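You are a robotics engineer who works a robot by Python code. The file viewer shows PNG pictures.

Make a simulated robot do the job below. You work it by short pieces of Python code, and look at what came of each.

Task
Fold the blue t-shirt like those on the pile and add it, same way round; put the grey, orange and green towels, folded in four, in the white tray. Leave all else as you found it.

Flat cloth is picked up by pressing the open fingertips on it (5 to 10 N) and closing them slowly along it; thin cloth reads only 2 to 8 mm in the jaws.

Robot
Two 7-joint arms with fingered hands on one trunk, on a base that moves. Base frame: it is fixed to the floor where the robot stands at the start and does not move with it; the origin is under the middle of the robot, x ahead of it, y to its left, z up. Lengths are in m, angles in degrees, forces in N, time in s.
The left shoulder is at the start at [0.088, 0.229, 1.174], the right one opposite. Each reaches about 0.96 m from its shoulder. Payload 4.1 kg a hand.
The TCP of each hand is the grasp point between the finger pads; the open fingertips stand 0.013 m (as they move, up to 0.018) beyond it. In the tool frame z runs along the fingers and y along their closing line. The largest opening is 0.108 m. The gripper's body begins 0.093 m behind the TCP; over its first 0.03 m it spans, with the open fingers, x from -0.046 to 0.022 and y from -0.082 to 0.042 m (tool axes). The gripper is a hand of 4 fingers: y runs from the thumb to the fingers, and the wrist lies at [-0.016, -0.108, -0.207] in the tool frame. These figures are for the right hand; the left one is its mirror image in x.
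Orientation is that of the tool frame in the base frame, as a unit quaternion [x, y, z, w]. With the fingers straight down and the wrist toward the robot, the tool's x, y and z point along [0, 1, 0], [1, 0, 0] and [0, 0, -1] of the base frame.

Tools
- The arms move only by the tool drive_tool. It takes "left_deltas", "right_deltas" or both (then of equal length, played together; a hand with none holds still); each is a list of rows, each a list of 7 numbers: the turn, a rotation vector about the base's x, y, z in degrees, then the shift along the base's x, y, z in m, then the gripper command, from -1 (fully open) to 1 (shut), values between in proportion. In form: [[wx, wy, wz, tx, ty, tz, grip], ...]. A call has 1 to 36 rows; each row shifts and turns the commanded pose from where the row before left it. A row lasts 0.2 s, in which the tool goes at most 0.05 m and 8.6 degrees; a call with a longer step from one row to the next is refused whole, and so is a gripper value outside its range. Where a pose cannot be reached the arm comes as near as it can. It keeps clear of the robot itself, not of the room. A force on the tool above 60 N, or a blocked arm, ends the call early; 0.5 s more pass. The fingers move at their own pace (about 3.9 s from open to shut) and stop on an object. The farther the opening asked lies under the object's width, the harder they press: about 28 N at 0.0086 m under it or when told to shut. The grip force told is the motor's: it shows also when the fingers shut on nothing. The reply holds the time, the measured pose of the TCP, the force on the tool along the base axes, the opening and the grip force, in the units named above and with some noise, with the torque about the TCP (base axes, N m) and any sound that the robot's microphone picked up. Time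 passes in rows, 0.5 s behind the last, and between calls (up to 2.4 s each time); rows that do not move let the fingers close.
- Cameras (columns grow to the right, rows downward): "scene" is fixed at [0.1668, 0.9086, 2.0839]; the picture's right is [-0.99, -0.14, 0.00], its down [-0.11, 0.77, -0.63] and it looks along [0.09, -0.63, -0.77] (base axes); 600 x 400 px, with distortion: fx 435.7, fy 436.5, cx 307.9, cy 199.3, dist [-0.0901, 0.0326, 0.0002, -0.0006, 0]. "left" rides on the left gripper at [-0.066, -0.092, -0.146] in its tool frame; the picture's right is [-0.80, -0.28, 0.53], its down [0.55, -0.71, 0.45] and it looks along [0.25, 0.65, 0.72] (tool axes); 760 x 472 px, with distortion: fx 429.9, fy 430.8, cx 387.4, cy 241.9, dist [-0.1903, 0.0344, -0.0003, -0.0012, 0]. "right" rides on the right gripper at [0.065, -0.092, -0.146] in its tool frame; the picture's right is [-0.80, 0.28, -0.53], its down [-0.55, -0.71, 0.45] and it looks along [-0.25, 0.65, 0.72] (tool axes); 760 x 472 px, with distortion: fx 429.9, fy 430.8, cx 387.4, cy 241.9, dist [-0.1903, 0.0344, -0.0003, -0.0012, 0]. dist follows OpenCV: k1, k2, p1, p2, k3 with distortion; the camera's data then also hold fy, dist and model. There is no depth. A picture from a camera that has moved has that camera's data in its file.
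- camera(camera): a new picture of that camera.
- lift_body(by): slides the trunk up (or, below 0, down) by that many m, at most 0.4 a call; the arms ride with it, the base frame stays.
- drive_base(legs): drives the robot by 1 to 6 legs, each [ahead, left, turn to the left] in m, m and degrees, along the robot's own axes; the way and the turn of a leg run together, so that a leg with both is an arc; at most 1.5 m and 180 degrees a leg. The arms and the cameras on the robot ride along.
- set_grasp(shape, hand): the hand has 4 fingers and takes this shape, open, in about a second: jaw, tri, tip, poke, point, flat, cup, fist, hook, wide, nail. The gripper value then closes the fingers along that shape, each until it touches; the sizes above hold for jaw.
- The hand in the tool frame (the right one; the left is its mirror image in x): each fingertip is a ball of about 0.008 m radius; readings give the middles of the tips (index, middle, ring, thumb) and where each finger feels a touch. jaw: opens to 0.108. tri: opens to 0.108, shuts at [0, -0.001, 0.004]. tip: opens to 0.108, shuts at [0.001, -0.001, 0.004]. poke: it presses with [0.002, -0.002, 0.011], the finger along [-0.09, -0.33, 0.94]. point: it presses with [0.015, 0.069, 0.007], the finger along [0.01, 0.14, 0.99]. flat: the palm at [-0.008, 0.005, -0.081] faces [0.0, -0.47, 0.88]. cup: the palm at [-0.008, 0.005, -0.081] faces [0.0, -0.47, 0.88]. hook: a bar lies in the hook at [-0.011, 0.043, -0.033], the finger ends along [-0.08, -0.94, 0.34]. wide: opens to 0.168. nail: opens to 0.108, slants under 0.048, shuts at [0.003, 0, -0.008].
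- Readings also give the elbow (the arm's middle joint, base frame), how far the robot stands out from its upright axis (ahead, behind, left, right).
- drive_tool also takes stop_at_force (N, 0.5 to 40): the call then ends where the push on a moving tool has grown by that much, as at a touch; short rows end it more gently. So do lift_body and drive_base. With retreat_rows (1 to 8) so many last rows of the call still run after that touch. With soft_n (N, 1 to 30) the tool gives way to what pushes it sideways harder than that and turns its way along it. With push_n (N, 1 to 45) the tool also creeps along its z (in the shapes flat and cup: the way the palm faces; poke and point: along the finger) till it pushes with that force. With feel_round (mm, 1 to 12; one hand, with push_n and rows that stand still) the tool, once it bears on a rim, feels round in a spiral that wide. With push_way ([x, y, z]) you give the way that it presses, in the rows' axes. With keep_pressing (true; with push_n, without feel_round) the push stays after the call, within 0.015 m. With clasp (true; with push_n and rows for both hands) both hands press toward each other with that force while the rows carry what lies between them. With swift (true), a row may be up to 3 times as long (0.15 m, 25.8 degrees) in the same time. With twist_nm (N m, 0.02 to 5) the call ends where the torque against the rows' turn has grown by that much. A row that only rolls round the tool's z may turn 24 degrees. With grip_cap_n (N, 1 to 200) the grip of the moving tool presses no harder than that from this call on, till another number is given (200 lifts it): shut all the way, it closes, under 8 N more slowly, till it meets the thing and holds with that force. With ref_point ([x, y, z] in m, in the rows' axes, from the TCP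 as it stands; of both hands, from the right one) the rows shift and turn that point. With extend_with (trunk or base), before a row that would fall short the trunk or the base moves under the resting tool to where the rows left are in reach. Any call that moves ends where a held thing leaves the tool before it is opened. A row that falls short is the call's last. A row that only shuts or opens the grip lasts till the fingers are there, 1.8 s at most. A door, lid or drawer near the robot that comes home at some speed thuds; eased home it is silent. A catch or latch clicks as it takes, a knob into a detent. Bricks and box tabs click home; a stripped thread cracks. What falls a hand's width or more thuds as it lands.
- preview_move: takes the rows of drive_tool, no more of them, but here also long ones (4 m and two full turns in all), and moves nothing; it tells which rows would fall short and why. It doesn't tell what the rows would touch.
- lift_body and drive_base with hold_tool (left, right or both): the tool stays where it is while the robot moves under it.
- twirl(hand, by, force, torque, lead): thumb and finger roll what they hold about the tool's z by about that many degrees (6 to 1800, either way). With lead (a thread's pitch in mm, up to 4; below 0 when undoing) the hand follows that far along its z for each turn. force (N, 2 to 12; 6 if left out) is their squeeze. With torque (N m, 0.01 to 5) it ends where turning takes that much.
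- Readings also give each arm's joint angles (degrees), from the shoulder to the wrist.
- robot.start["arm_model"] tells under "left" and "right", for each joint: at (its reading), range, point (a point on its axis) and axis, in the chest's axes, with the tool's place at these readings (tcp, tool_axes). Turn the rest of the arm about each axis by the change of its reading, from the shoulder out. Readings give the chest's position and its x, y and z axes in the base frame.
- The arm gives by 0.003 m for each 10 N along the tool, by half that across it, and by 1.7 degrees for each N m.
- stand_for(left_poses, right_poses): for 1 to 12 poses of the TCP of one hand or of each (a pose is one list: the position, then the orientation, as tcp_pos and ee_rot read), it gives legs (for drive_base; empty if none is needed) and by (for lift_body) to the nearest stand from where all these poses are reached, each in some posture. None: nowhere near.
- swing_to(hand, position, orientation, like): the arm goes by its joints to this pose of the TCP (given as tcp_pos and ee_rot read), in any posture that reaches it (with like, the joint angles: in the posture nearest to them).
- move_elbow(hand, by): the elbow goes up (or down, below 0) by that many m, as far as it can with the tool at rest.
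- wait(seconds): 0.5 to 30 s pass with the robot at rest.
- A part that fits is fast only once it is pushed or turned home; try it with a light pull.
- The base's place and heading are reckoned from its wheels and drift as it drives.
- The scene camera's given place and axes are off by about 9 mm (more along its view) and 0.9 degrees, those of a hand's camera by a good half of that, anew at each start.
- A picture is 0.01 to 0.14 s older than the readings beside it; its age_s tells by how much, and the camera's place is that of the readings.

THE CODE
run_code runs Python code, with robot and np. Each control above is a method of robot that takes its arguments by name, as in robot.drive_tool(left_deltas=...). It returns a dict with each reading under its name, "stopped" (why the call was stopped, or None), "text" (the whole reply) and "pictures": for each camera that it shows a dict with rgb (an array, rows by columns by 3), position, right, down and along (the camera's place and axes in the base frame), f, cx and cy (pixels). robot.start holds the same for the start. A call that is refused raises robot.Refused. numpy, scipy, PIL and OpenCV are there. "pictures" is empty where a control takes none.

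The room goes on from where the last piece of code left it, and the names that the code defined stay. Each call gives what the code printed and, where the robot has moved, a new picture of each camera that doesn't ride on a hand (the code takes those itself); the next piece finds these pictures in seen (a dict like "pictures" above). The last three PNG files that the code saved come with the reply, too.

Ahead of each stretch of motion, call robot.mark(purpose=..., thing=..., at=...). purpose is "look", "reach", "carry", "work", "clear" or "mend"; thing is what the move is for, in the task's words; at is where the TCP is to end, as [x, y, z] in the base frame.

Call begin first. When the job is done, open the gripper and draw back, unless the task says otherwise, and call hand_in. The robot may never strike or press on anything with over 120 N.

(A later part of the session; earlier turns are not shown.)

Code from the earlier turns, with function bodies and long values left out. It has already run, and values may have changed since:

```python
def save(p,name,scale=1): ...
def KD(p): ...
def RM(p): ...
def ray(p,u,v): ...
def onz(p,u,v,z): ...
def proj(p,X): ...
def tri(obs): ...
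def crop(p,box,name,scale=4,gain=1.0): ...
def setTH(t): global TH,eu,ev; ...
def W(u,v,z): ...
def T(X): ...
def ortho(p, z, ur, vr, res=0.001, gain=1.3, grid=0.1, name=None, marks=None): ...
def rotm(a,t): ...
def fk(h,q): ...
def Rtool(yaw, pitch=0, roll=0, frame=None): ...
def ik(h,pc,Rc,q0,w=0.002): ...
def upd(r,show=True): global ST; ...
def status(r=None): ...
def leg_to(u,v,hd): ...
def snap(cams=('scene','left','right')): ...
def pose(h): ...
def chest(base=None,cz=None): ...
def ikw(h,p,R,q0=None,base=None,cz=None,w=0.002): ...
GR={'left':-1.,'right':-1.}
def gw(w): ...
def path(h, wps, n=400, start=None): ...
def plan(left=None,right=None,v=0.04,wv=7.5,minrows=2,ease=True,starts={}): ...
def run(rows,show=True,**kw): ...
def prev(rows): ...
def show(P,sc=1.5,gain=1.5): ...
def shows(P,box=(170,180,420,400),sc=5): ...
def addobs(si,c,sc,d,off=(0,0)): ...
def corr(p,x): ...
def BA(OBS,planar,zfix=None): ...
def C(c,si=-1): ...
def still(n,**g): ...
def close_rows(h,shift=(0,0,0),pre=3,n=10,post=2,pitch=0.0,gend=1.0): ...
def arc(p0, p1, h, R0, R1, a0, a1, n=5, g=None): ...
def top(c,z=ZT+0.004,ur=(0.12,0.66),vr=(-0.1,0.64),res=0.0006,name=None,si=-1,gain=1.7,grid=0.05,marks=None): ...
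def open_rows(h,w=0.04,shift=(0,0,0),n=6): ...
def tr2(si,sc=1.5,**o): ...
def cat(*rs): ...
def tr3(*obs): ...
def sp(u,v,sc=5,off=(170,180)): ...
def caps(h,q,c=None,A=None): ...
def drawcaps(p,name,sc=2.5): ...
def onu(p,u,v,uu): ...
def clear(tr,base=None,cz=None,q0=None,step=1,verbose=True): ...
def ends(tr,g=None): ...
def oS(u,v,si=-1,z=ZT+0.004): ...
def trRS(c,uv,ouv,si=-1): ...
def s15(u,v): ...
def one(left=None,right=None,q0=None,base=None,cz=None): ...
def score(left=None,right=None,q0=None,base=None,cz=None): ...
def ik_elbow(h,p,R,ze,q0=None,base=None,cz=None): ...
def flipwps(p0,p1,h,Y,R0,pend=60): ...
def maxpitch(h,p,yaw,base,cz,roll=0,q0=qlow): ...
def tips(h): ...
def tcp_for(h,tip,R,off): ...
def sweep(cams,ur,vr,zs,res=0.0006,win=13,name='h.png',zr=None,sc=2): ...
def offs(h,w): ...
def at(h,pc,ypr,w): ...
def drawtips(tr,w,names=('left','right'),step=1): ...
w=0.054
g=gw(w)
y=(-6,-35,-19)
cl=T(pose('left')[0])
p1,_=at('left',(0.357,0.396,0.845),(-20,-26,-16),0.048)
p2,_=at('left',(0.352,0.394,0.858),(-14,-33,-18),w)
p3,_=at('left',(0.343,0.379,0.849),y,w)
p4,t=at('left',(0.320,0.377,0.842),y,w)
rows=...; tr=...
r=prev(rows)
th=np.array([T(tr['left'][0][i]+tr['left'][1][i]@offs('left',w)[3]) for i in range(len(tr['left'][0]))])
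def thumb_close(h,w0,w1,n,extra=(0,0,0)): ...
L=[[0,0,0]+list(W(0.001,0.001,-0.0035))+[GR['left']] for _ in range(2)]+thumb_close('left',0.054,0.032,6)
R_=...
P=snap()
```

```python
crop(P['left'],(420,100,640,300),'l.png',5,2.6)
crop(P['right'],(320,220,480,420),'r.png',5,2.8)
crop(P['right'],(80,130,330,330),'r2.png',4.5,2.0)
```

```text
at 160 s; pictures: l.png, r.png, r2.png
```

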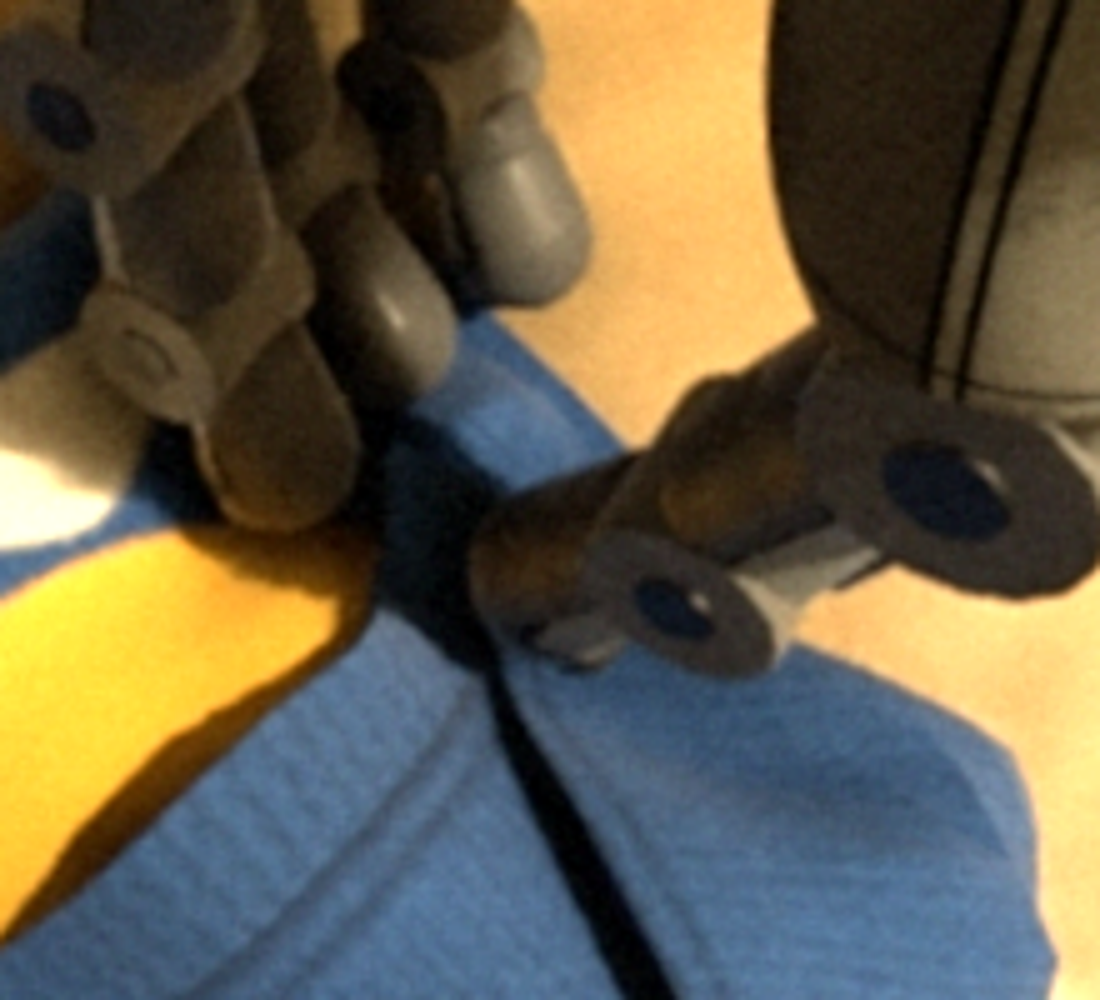

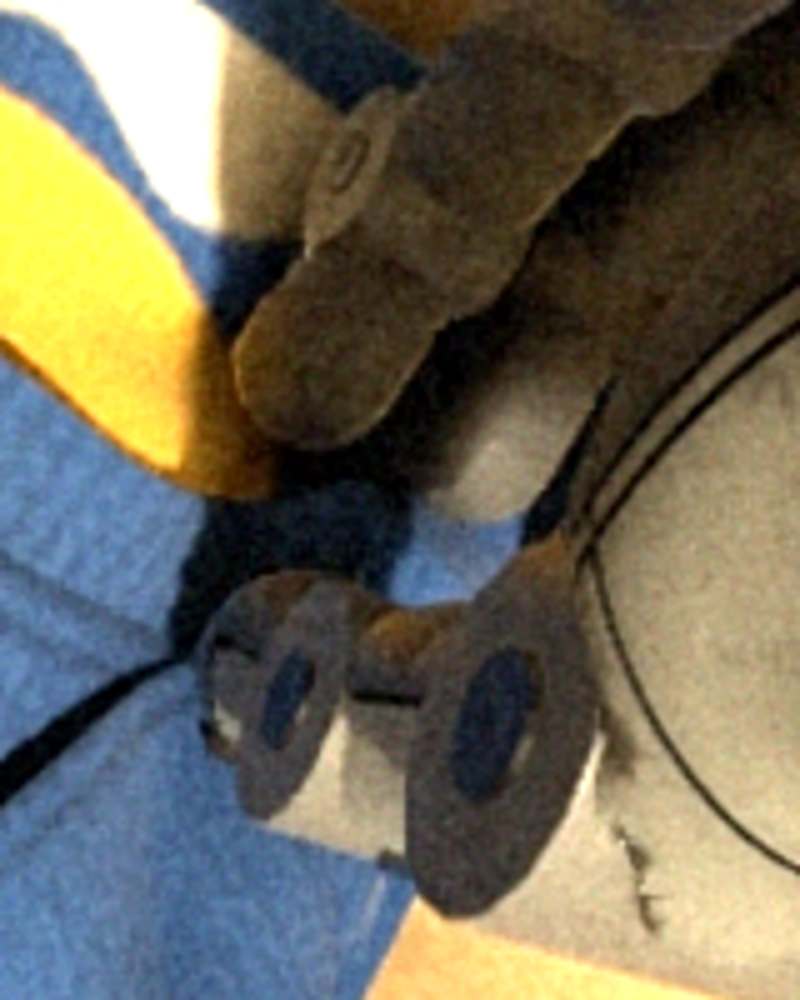

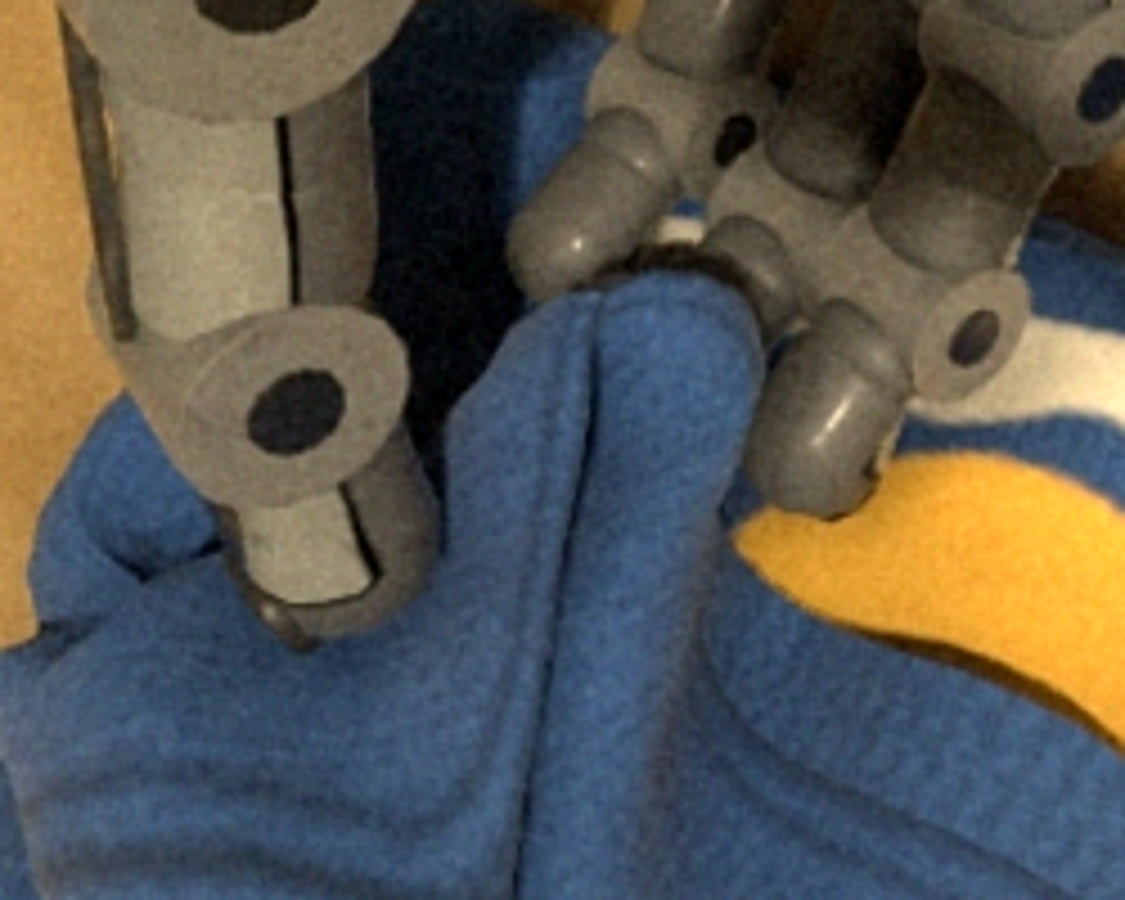

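```python
L=[[0,0,0]+list(W(0.0003,0,-0.0003))+[GR['left']+(1-GR['left'])*(i+1)/8] for i in range(8)]+[[0]*6+[1]]*3
R_=[[0,0,0]+list(W(0.0002,0,-0.0005))+[GR['right']+(1-GR['right'])*(i+1)/8] for i in range(8)]+[[0]*6+[1]]*3
r=run(dict(left_deltas=L,right_deltas=R_),grip_cap_n=13)
print(tips('left'),tips('right'))
print([l for l in r['text'].split('\n') if 'touch' in l])
P=snap();show(P)
```

```text
t=165.0 stopped=None
 L uvz=[0.3088 0.3831 0.851 ] w=0.0054 gf=12.9 F=[-1.7  1.7  0. ] q=[  59   31  -40   69 -111   90 -137] elb=[0.1  0.69 1.01]
 R uvz=[0.3331 0.2995 0.8376] w=0.0043 gf=12.9 F=[-0.1 -2.   1.1] q=[  58   32  -42   75 -117   78 -150] elb=[ 0.09 -0.03  1.  ]
 base uv=[-0.332  0.334] hd=17.3 chest z=1.146
[array([0.3169, 0.3716, 0.8426]), array([0.3125, 0.3917, 0.843 ]), array([0.3107, 0.4082, 0.8407]), array([0.3038, 0.3804, 0.8542])] [array([0.3361, 0.3097, 0.8336]), array([0.3403, 0.2924, 0.8311]), array([0.3428, 0.2753, 0.8298]), array([0.3314, 0.3016, 0.8382])]
[]
snap 45
at 165 s; pictures: scene, l.png, r.png
```

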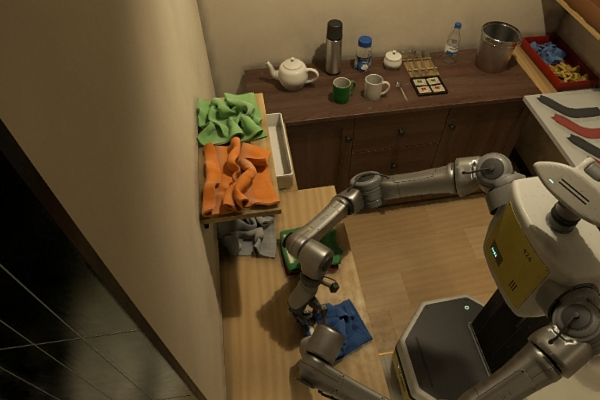

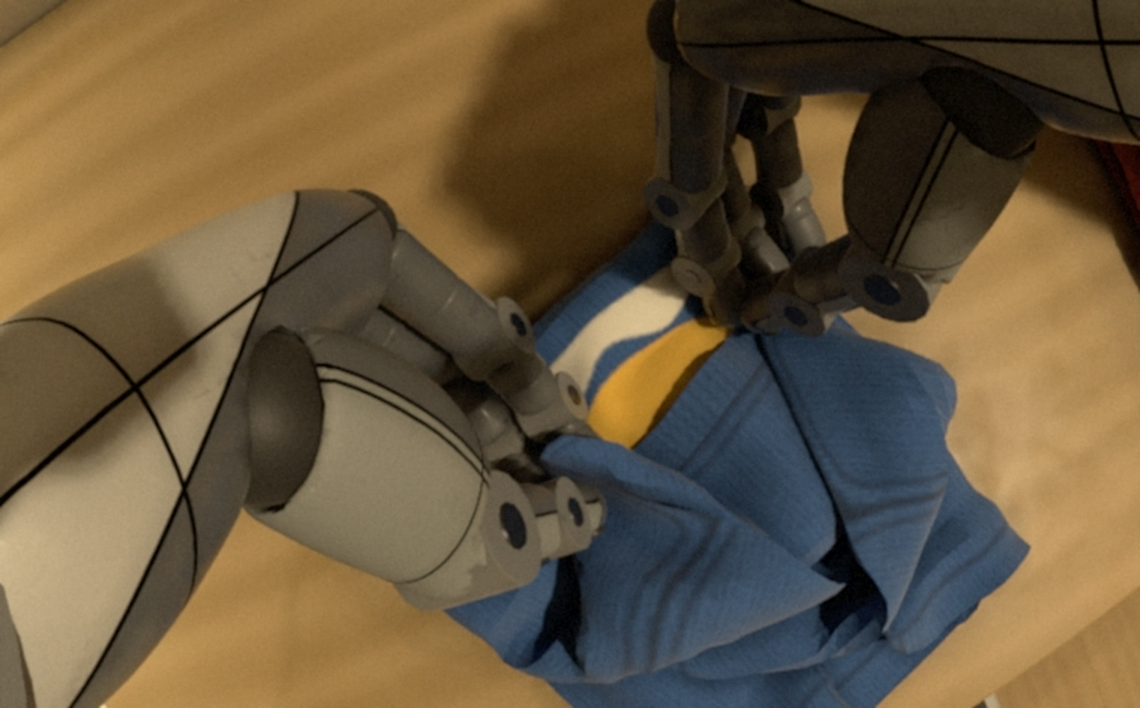

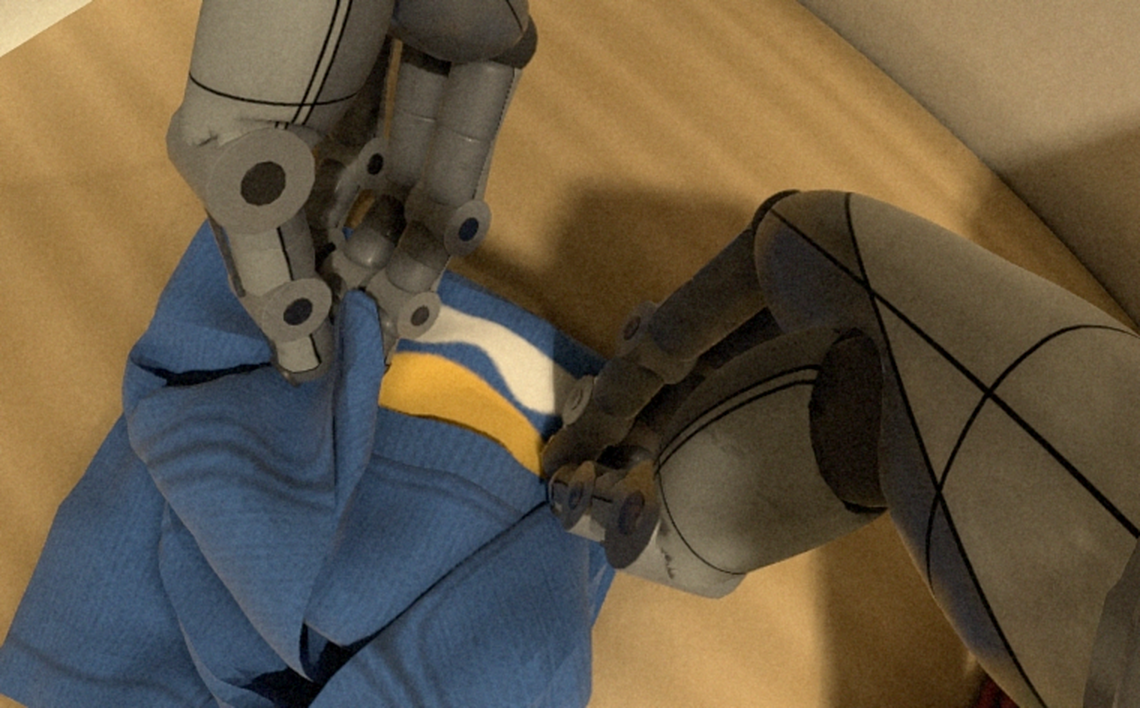

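```python
cl=T(pose('left')[0]);cr=T(pose('right')[0])
rows,tr=plan(left=[((0.300,0.383,0.878),Rtool(-14,-24,-15),1),((0.280,0.384,0.900),Rtool(-22,-8,-10),1)],
             right=[((0.324,0.297,0.868),Rtool(21,-13,13),1),((0.298,0.292,0.897),Rtool(24,-4,10),1)],v=0.012,wv=5)
clear(tr);r=prev(rows)
if 'every row' in r['text']:
    robot.mark(purpose='work',thing='blue t-shirt',at=list(W(0.280,0.384,0.900)))
    run(rows)
    P=snap();show(P)
```

```text
n 10 short {} {('left', 'table'): (np.float64(0.059), 'palm', 0), ('right', 'shelf'): (np.float64(0.044), 'wrist', 4), 'arms': (np.float64(0.019), 'cam', 'cam', 4)} {'left': array([  56.,   39.,  -40.,   97., -120.,   81., -143.]), 'right': array([  56.,   39.,  -41.,   95., -121.,   76., -146.])}
9 rows; every row is in reach
left fingertips at the last pose, as now bent (base frame): [[0.162, 0.441, 0.895], [0.156, 0.459, 0.895], [0.158, 0.477, 0.894], [0.146, 0.449, 0.9]]
right fingertips at the last pose, as now bent (base frame): [[0.196, 0.379, 0.893], [0.207, 0.365, 0.892], [0.217, 0.351, 0.892], [0.194, 0.369, 0.896]]
t=167.1 stopped=stopped in row 6 (right hand): the held thing left the tool; the commanded pose is now the measured one
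 L uvz=[0.2946 0.3823 0.8855] w=0.0022 gf=12.9 F=[-1.9  0.7 -0.4] q=[  58   36  -40   86 -116   86 -142] elb=[0.09 0.72 1.02]
 R uvz=[0.3173 0.295  0.878 ] w=0.0000 gf=2.9 F=[ 1.3 -0.2 -0.8] q=[  58   36  -42   87 -118   77 -148] elb=[ 0.08 -0.05  1.02]
 base uv=[-0.332  0.334] hd=17.3 chest z=1.146
snap 46
at 167 s; pictures: scene, l.png, r.png
```

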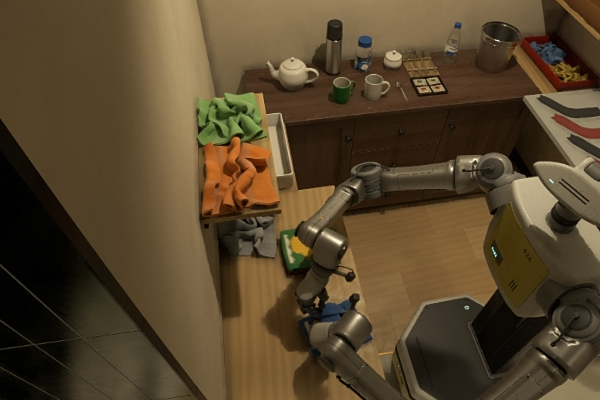

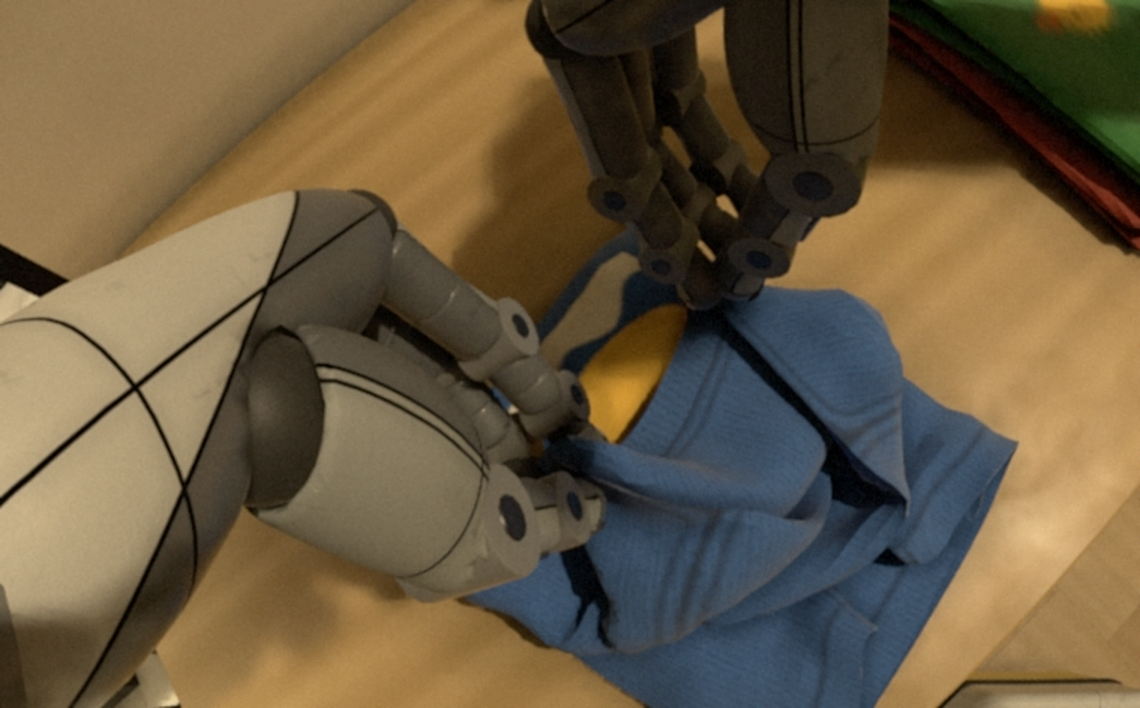

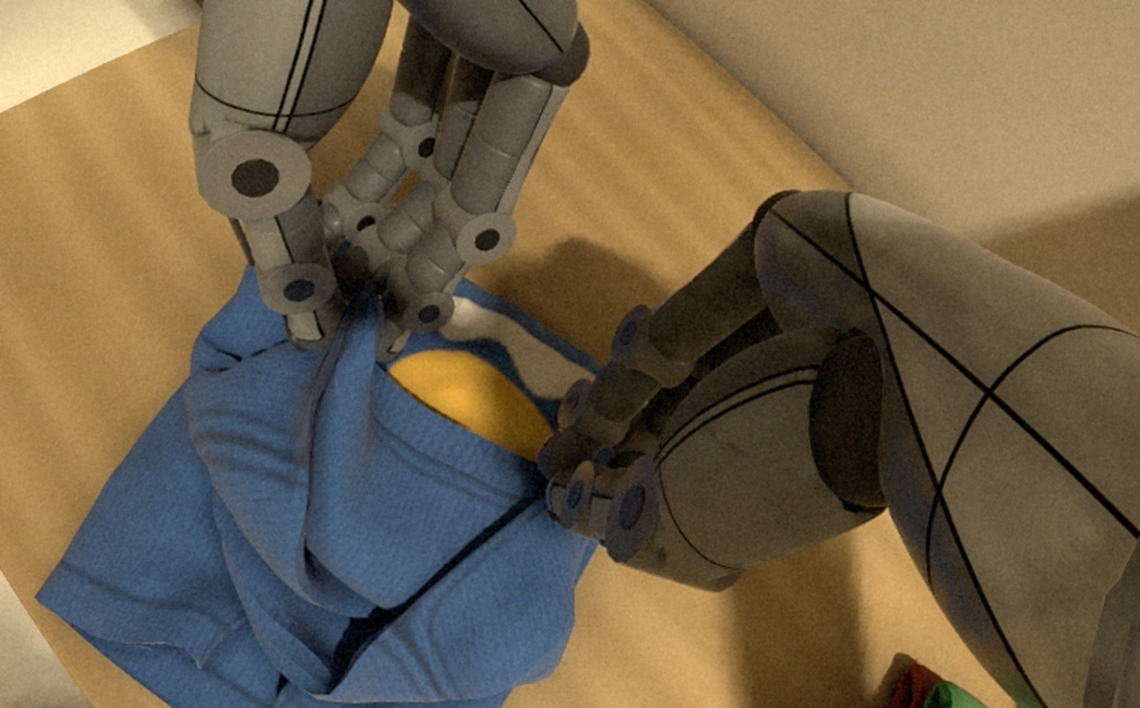

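```python
tr2(-1,L=(722,316),R=(540,490))
tr2(-1,L=(905,510),R=(330,693))
tr2(-1,L=(1017,441),R=(1017,441)) if 0 else None
print(tips('left'),tips('right'))
crop(P['left'],(400,110,620,300),'l.png',5,2.6)
crop(P['right'],(300,220,470,420),'r.png',5,2.8)
```

```text
[0.3161 0.3048 0.8472] [0.0006, 0.0006]
[0.2261 0.3036 0.8349] [0.0006, 0.0006]
[array([0.3012, 0.3685, 0.8797]), array([0.2998, 0.3896, 0.8802]), array([0.3045, 0.4066, 0.8774]), array([0.2905, 0.3813, 0.8864])] [array([0.3216, 0.3076, 0.8739]), array([0.325 , 0.2878, 0.8726]), array([0.33  , 0.2716, 0.8718]), array([0.3147, 0.2962, 0.8778])]
at 167 s; pictures: l.png, r.png
```

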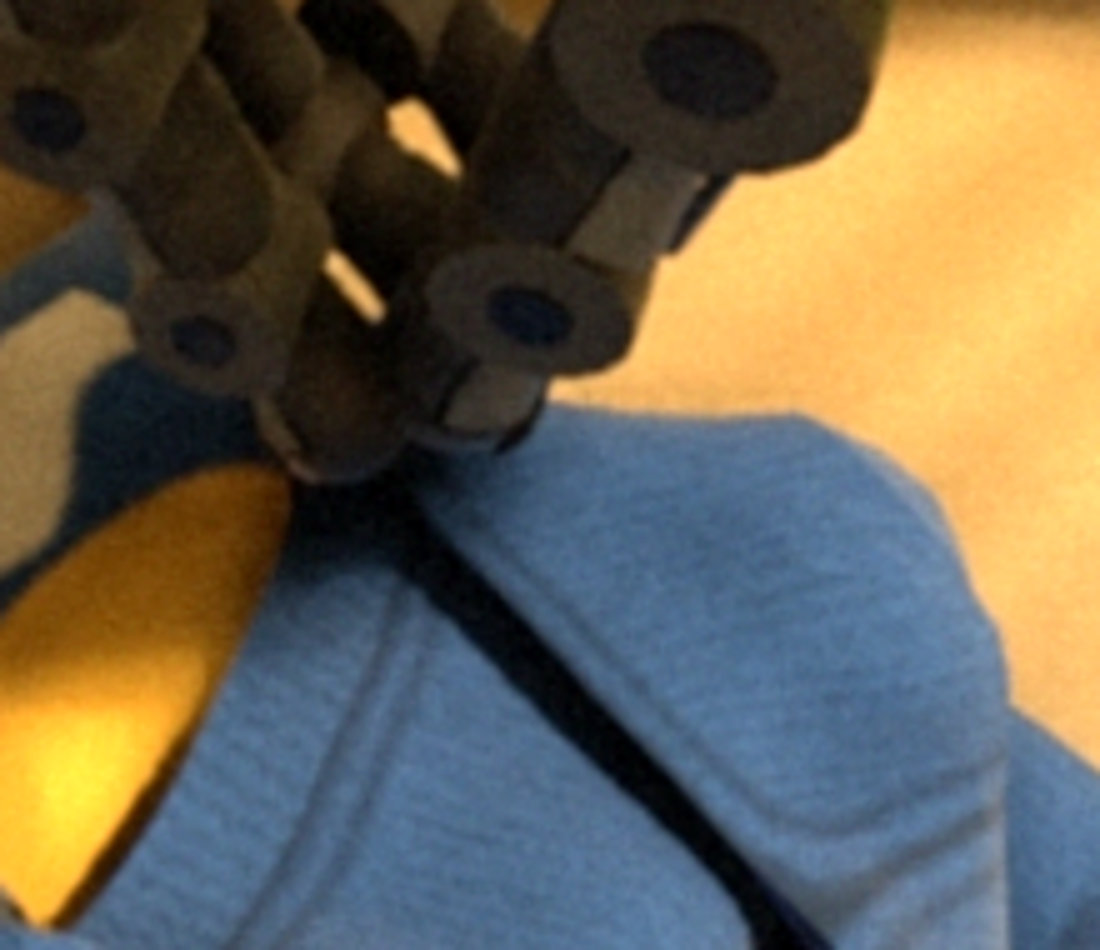

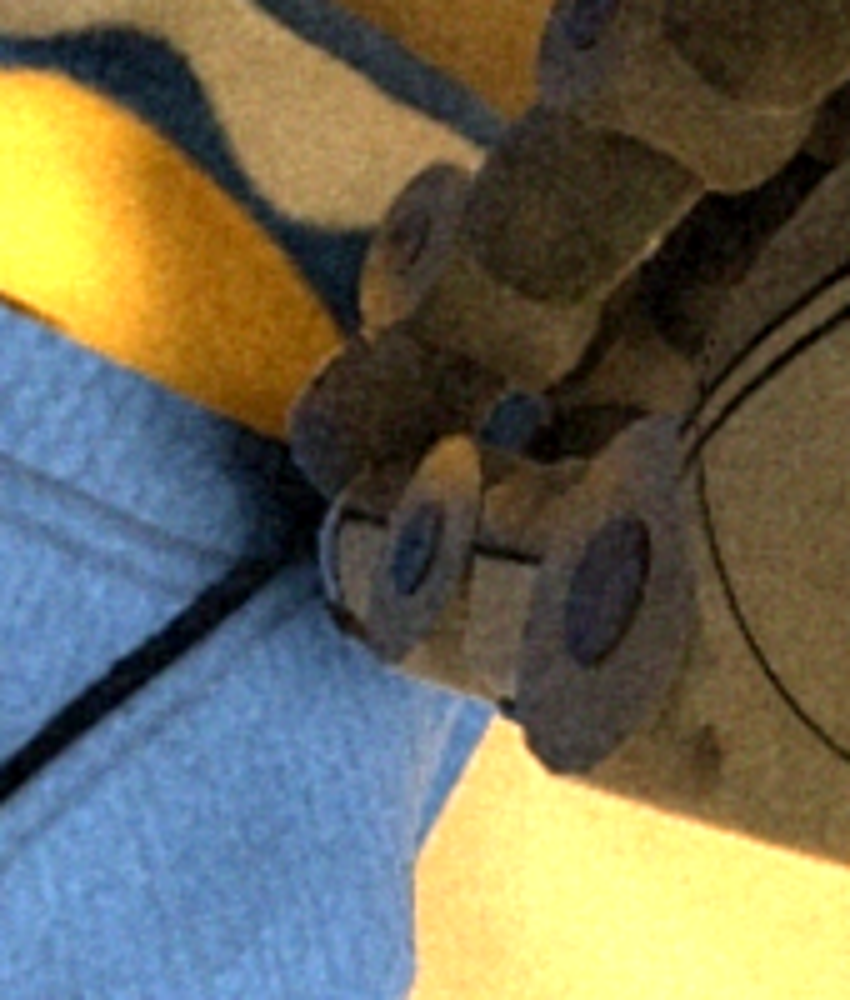

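```python
w=0.045
yr=(20,-20,14)
pr,t=at('right',(0.343,0.297,0.866),yr,w);print(pr,t.round(3).tolist())
rows,tr=plan(left=[((0.287,0.385,0.900),Rtool(-20,-12,-12),1),((0.275,0.386,0.912),Rtool(-24,-4,-10),1)],
             right=[((0.320,0.292,0.884),None,gw(0.03)),(pr+[0,0,0.004],Rtool(*yr),gw(w))],v=0.006,wv=3)
clear(tr);r=prev(rows)
if 'every row' in r['text']:
    robot.mark(purpose='work',thing='blue t-shirt',at=list(W(0.275,0.386,0.912)))
    run(rows)
    P=snap();show(P);print(tips('left'),tips('right'))
```

```text
[0.3187 0.2869 0.8829] [[0.341, 0.306, 0.868], [0.345, 0.288, 0.864], [0.352, 0.271, 0.863], [0.29, 0.276, 0.888]]
n 9 short {} {('right', 'shelf'): (np.float64(0.02), 'wrist', 8), ('right', 'towels'): (np.float64(0.041), 'wrist', 8), 'arms': (np.float64(0.024), 'cam', 'cam', 0)} {'left': array([  55.,   41.,  -38.,  101., -121.,   79., -144.]), 'right': array([  62.,   34.,  -42.,   77., -113.,   84., -149.])}
8 rows; every row is in reach
left fingertips at the last pose, as now bent (base frame): [[0.156, 0.44, 0.908], [0.15, 0.46, 0.908], [0.152, 0.477, 0.907], [0.141, 0.449, 0.911]]
right fingertips at the last pose, as now bent (base frame): [[0.216, 0.382, 0.883], [0.225, 0.365, 0.88], [0.234, 0.35, 0.879], [0.212, 0.369, 0.887]]
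t=169.4 stopped=None
 L uvz=[0.2749 0.386  0.9123] w=0.0000 gf=12.4 F=[-0.5  0.2 -1.1] q=[  55   41  -39  102 -121   79 -143] elb=[0.07 0.76 1.02]
 R uvz=[0.3184 0.2873 0.8869] w=0.0430 gf=0.2 F=[-1.   1.6 -0.8] q=[  62   34  -42   78 -112   84 -149] elb=[ 0.1  -0.04  1.04]
 base uv=[-0.332  0.334] hd=17.3 chest z=1.146
snap 47
[array([0.2808, 0.3712, 0.9085]), array([0.281 , 0.3928, 0.9086]), array([0.2868, 0.4097, 0.9072]), array([0.2706, 0.3849, 0.9112])] [array([0.3413, 0.3058, 0.8756]), array([0.3454, 0.2879, 0.8704]), array([0.3518, 0.272 , 0.8709]), array([0.2913, 0.2765, 0.8937])]
at 170 s; pictures: scene, l.png, r.png
```

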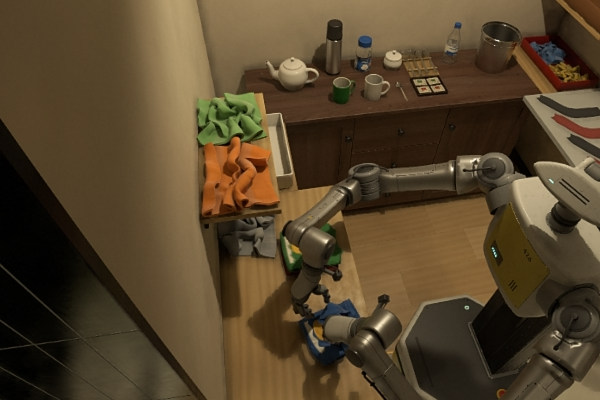

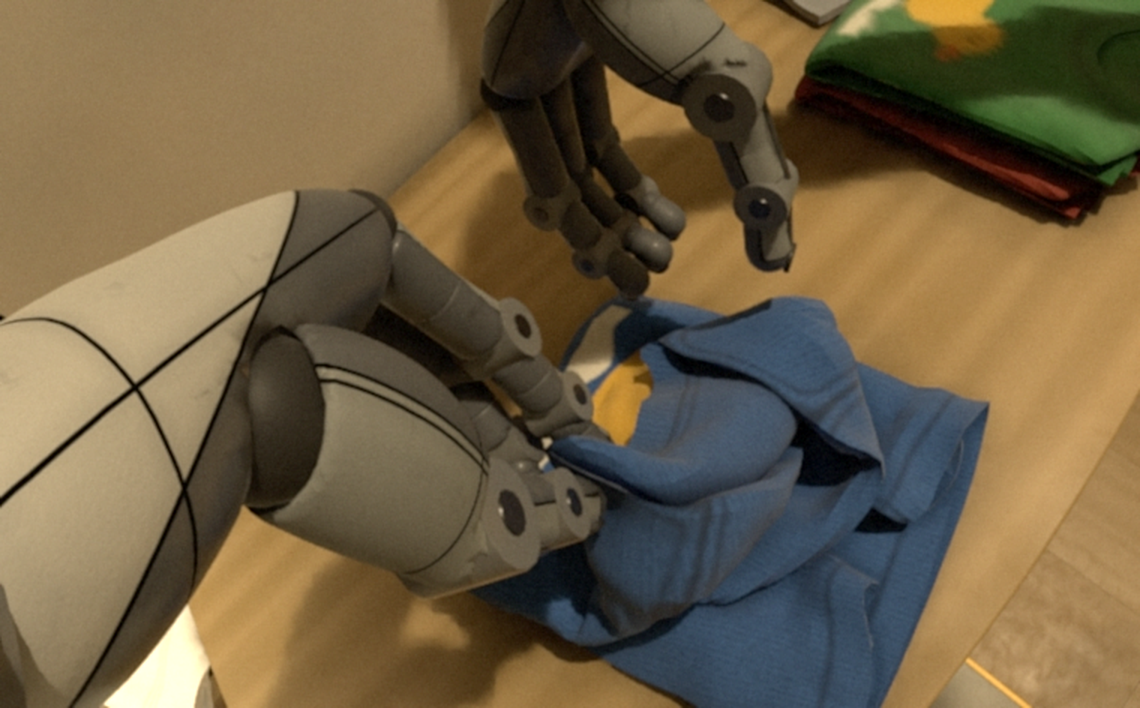

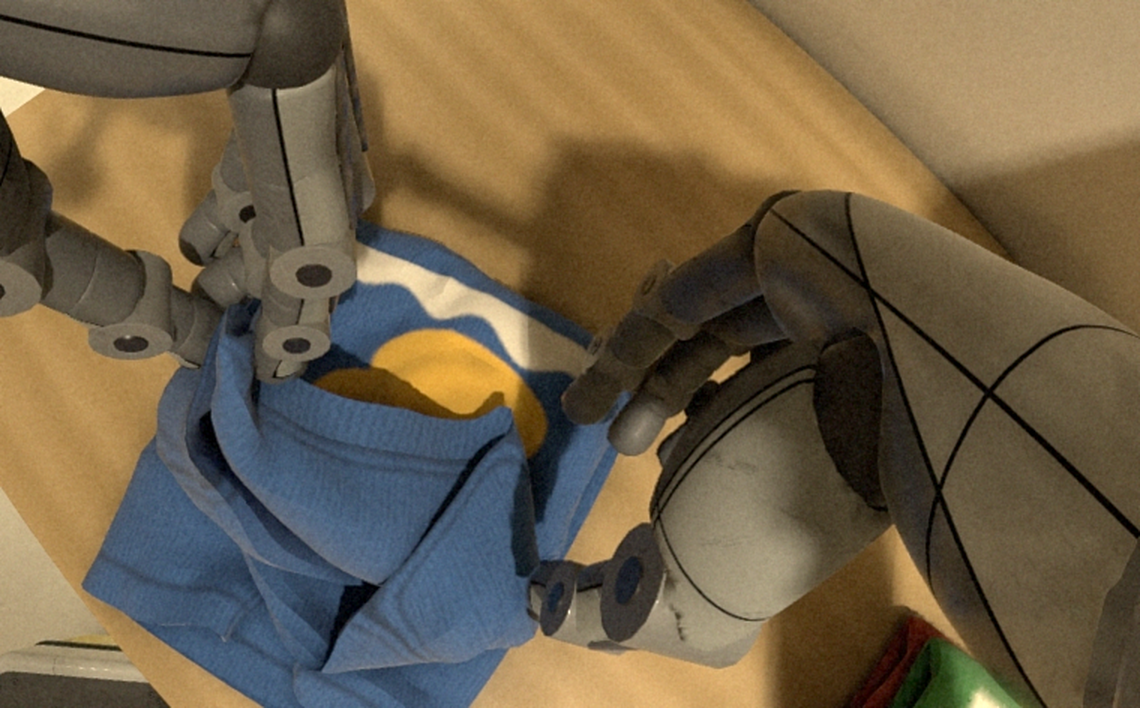

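```python
a=tr2(-1,L=(643,349),R=(510,407))
b=tr2(-1,L=(660,342),R=(514,432))
c=tr2(-1,L=(880,463),R=(322,670))
d=tr2(-1,L=(797,420),R=(382,585))
e=tr2(-1,L=(822,302),R=(533,632))
f=tr2(-1,L=(988,403),R=(988,403)) if 0 else None
tr2(-1,L=(630,272),R=(583,405)); print(tips('right')[0])
top('left',z=0.82,ur=(0.14,0.42),vr=(0.2,0.48),res=0.00035)
top('right',z=0.82,ur=(0.14,0.42),vr=(0.2,0.48),res=0.00035)
```

```text
[0.3254 0.3237 0.8574] [0.0012, 0.0012]
[0.3204 0.3172 0.8588] [0.0017, 0.0017]
[0.2251 0.3067 0.8533] [0.0014, 0.0014]
[0.2569 0.312  0.8569] [0.0013, 0.0013]
[0.2785 0.2682 0.8598] [0.0007, 0.0007]
[0.336  0.3074 0.8839] [0.0023, 0.0023]
[0.3413 0.3058 0.8756]
at 170 s; pictures: top_left.png, top_right.png
```

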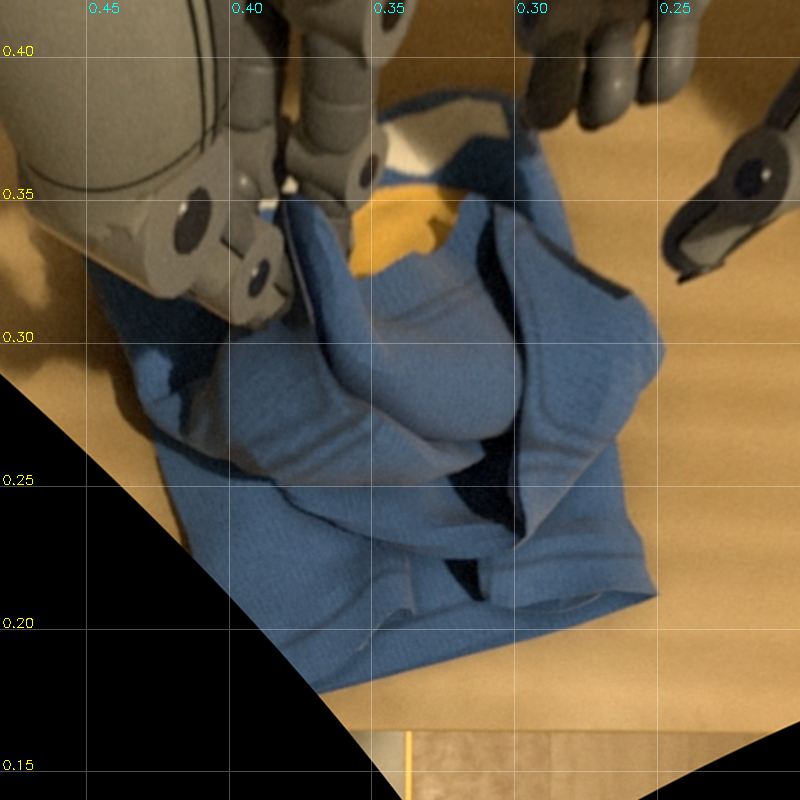

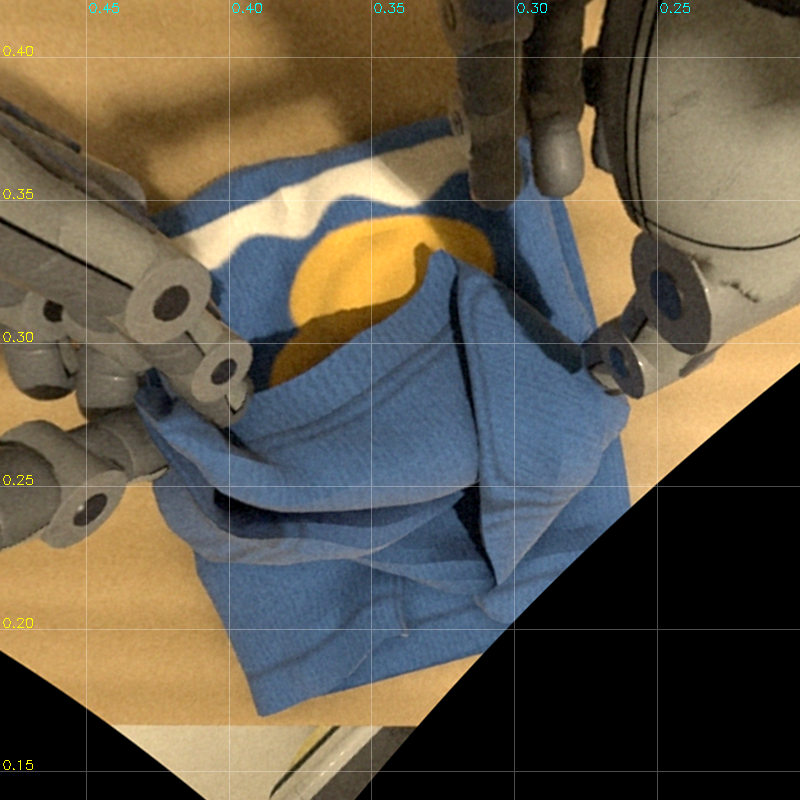

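```python
w=0.05;g=gw(w);y=(8,-32,10)
p1,_=at('right',(0.345,0.297,0.856),(14,-27,10),w)
p2,_=at('right',(0.334,0.298,0.841),y,w)
p3,t=at('right',(0.305,0.301,0.840),y,w)
print(t.round(3).tolist())
rows,tr=plan(right=[(p1,Rtool(14,-27,10),g),(p2,Rtool(*y),g),(p3,Rtool(*y),g)],v=0.009,wv=4)
clear(tr);r=prev(rows)
```

```text
[[0.305, 0.31, 0.841], [0.305, 0.292, 0.839], [0.308, 0.273, 0.839], [0.251, 0.292, 0.876]]
n 11 short {} {('right', 'shelf'): (np.float64(0.021), 'wrist', 0), ('right', 'towels'): (np.float64(0.041), 'wrist', 0), 'arms': (np.float64(0.024), 'palm', 'cam', 8)} {'right': array([  63.,   31.,  -46.,   76., -113.,   93., -135.])}
10 rows; every row is in reach
right fingertips at the last pose, as now bent (base frame): [[0.196, 0.387, 0.846], [0.202, 0.369, 0.843], [0.211, 0.354, 0.843], [0.154, 0.354, 0.877]]
at 170 s; pictures: scene
```

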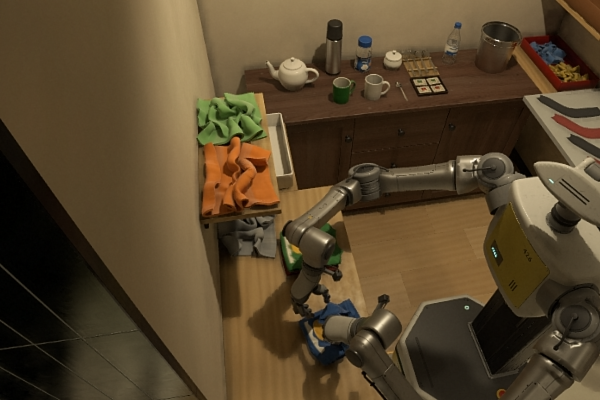

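```python
robot.mark(purpose='mend',thing='blue t-shirt',at=list(W(*p3)))
run(rows)
P=snap();show(P);print(tips('left'),tips('right'))
```

```text
t=172.1 stopped=None
 L uvz=[0.2746 0.386  0.9123] w=0.0000 gf=12.8 F=[-0.9 -0.1 -1.7] q=[  55   41  -39  102 -121   79 -143] elb=[0.07 0.76 1.02]
 R uvz=[0.2815 0.297  0.8638] w=0.0497 gf=0.0 F=[ 2.   1.5 -0.8] q=[  62   31  -45   77 -113   94 -135] elb=[ 0.1  -0.02  1.03]
 base uv=[-0.332  0.334] hd=17.3 chest z=1.147
snap 48
[array([0.2806, 0.3712, 0.9085]), array([0.2807, 0.3929, 0.9086]), array([0.2865, 0.4098, 0.9073]), array([0.2703, 0.385 , 0.9112])] [array([0.3066, 0.31  , 0.8444]), array([0.3072, 0.2912, 0.8412]), array([0.3105, 0.275 , 0.8418]), array([0.2525, 0.2905, 0.8789])]
at 172 s; pictures: scene, l.png, r.png
```

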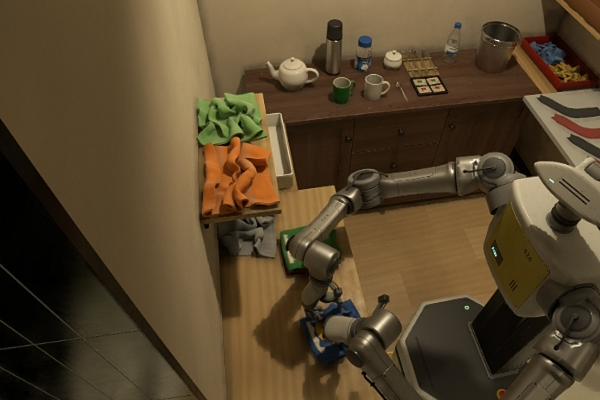

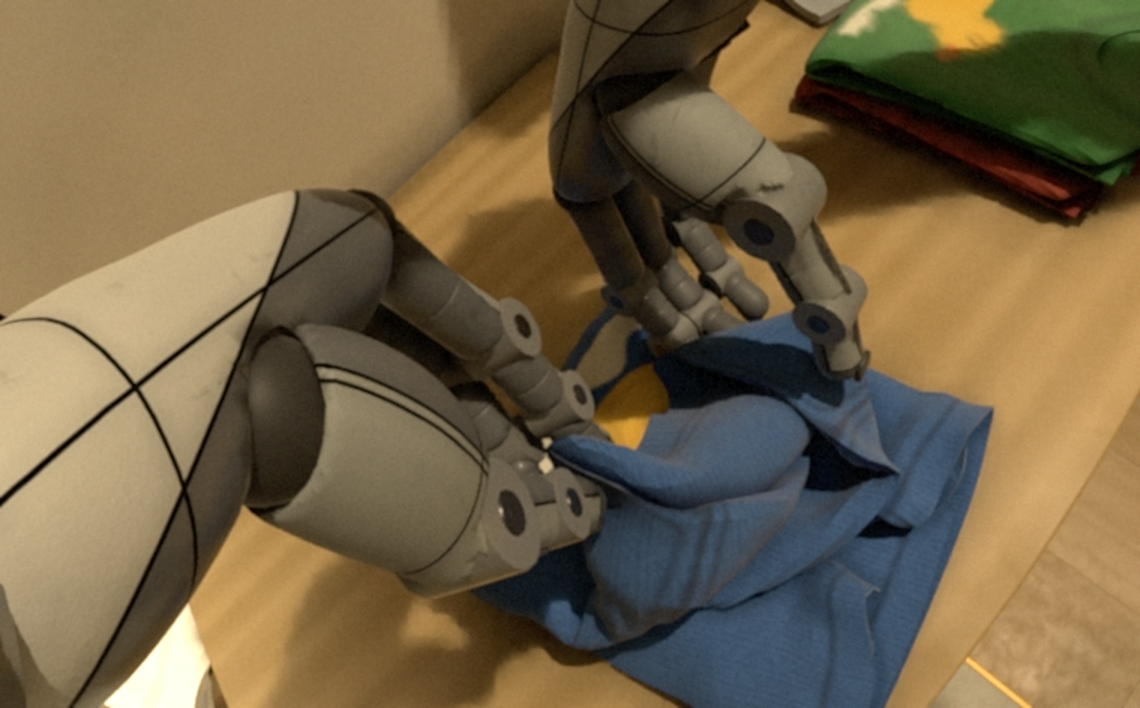

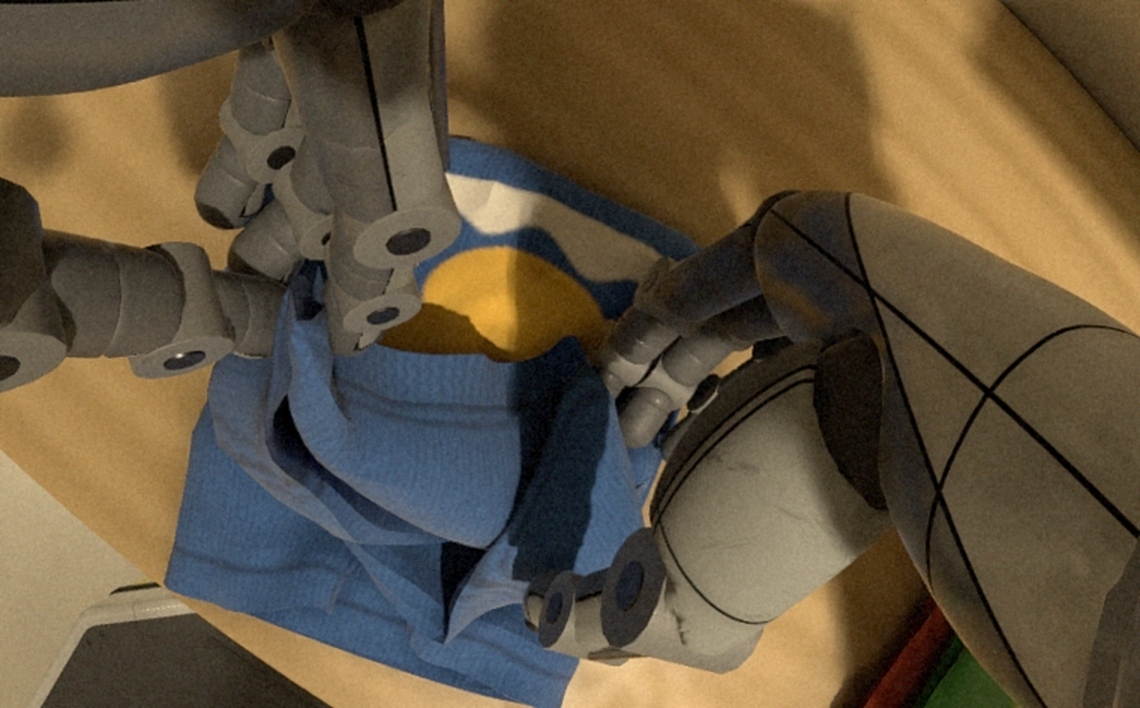

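```python
R_=[[0,0,0]+list(W(0.0003,0.0004,-0.0003))+[GR['right']+(1-GR['right'])*(i+1)/9] for i in range(9)]+[[0]*6+[1]]*2
r=run(dict(right_deltas=R_),grip_cap_n=13)
P=snap();show(P);print(tips('left'),tips('right'))
```

```text
t=176.1 stopped=None
 L uvz=[0.2746 0.386  0.9124] w=0.0000 gf=13.2 F=[-1.  -0.1 -1.7] q=[  55   41  -39  102 -121   79 -143] elb=[0.07 0.76 1.02]
 R uvz=[0.2846 0.3005 0.8609] w=0.0126 gf=12.9 F=[-0.9  0.4  0.6] q=[  63   31  -46   76 -113   93 -135] elb=[ 0.11 -0.01  1.03]
 base uv=[-0.332  0.334] hd=17.3 chest z=1.147
snap 49
[array([0.2806, 0.3712, 0.9086]), array([0.2807, 0.3929, 0.9087]), array([0.2865, 0.4098, 0.9074]), array([0.2703, 0.385 , 0.9113])] [array([0.2927, 0.3104, 0.8531]), array([0.293 , 0.2922, 0.8506]), array([0.2941, 0.2747, 0.8523]), array([0.2795, 0.3026, 0.8646])]
at 176 s; pictures: scene, l.png, r.png
```

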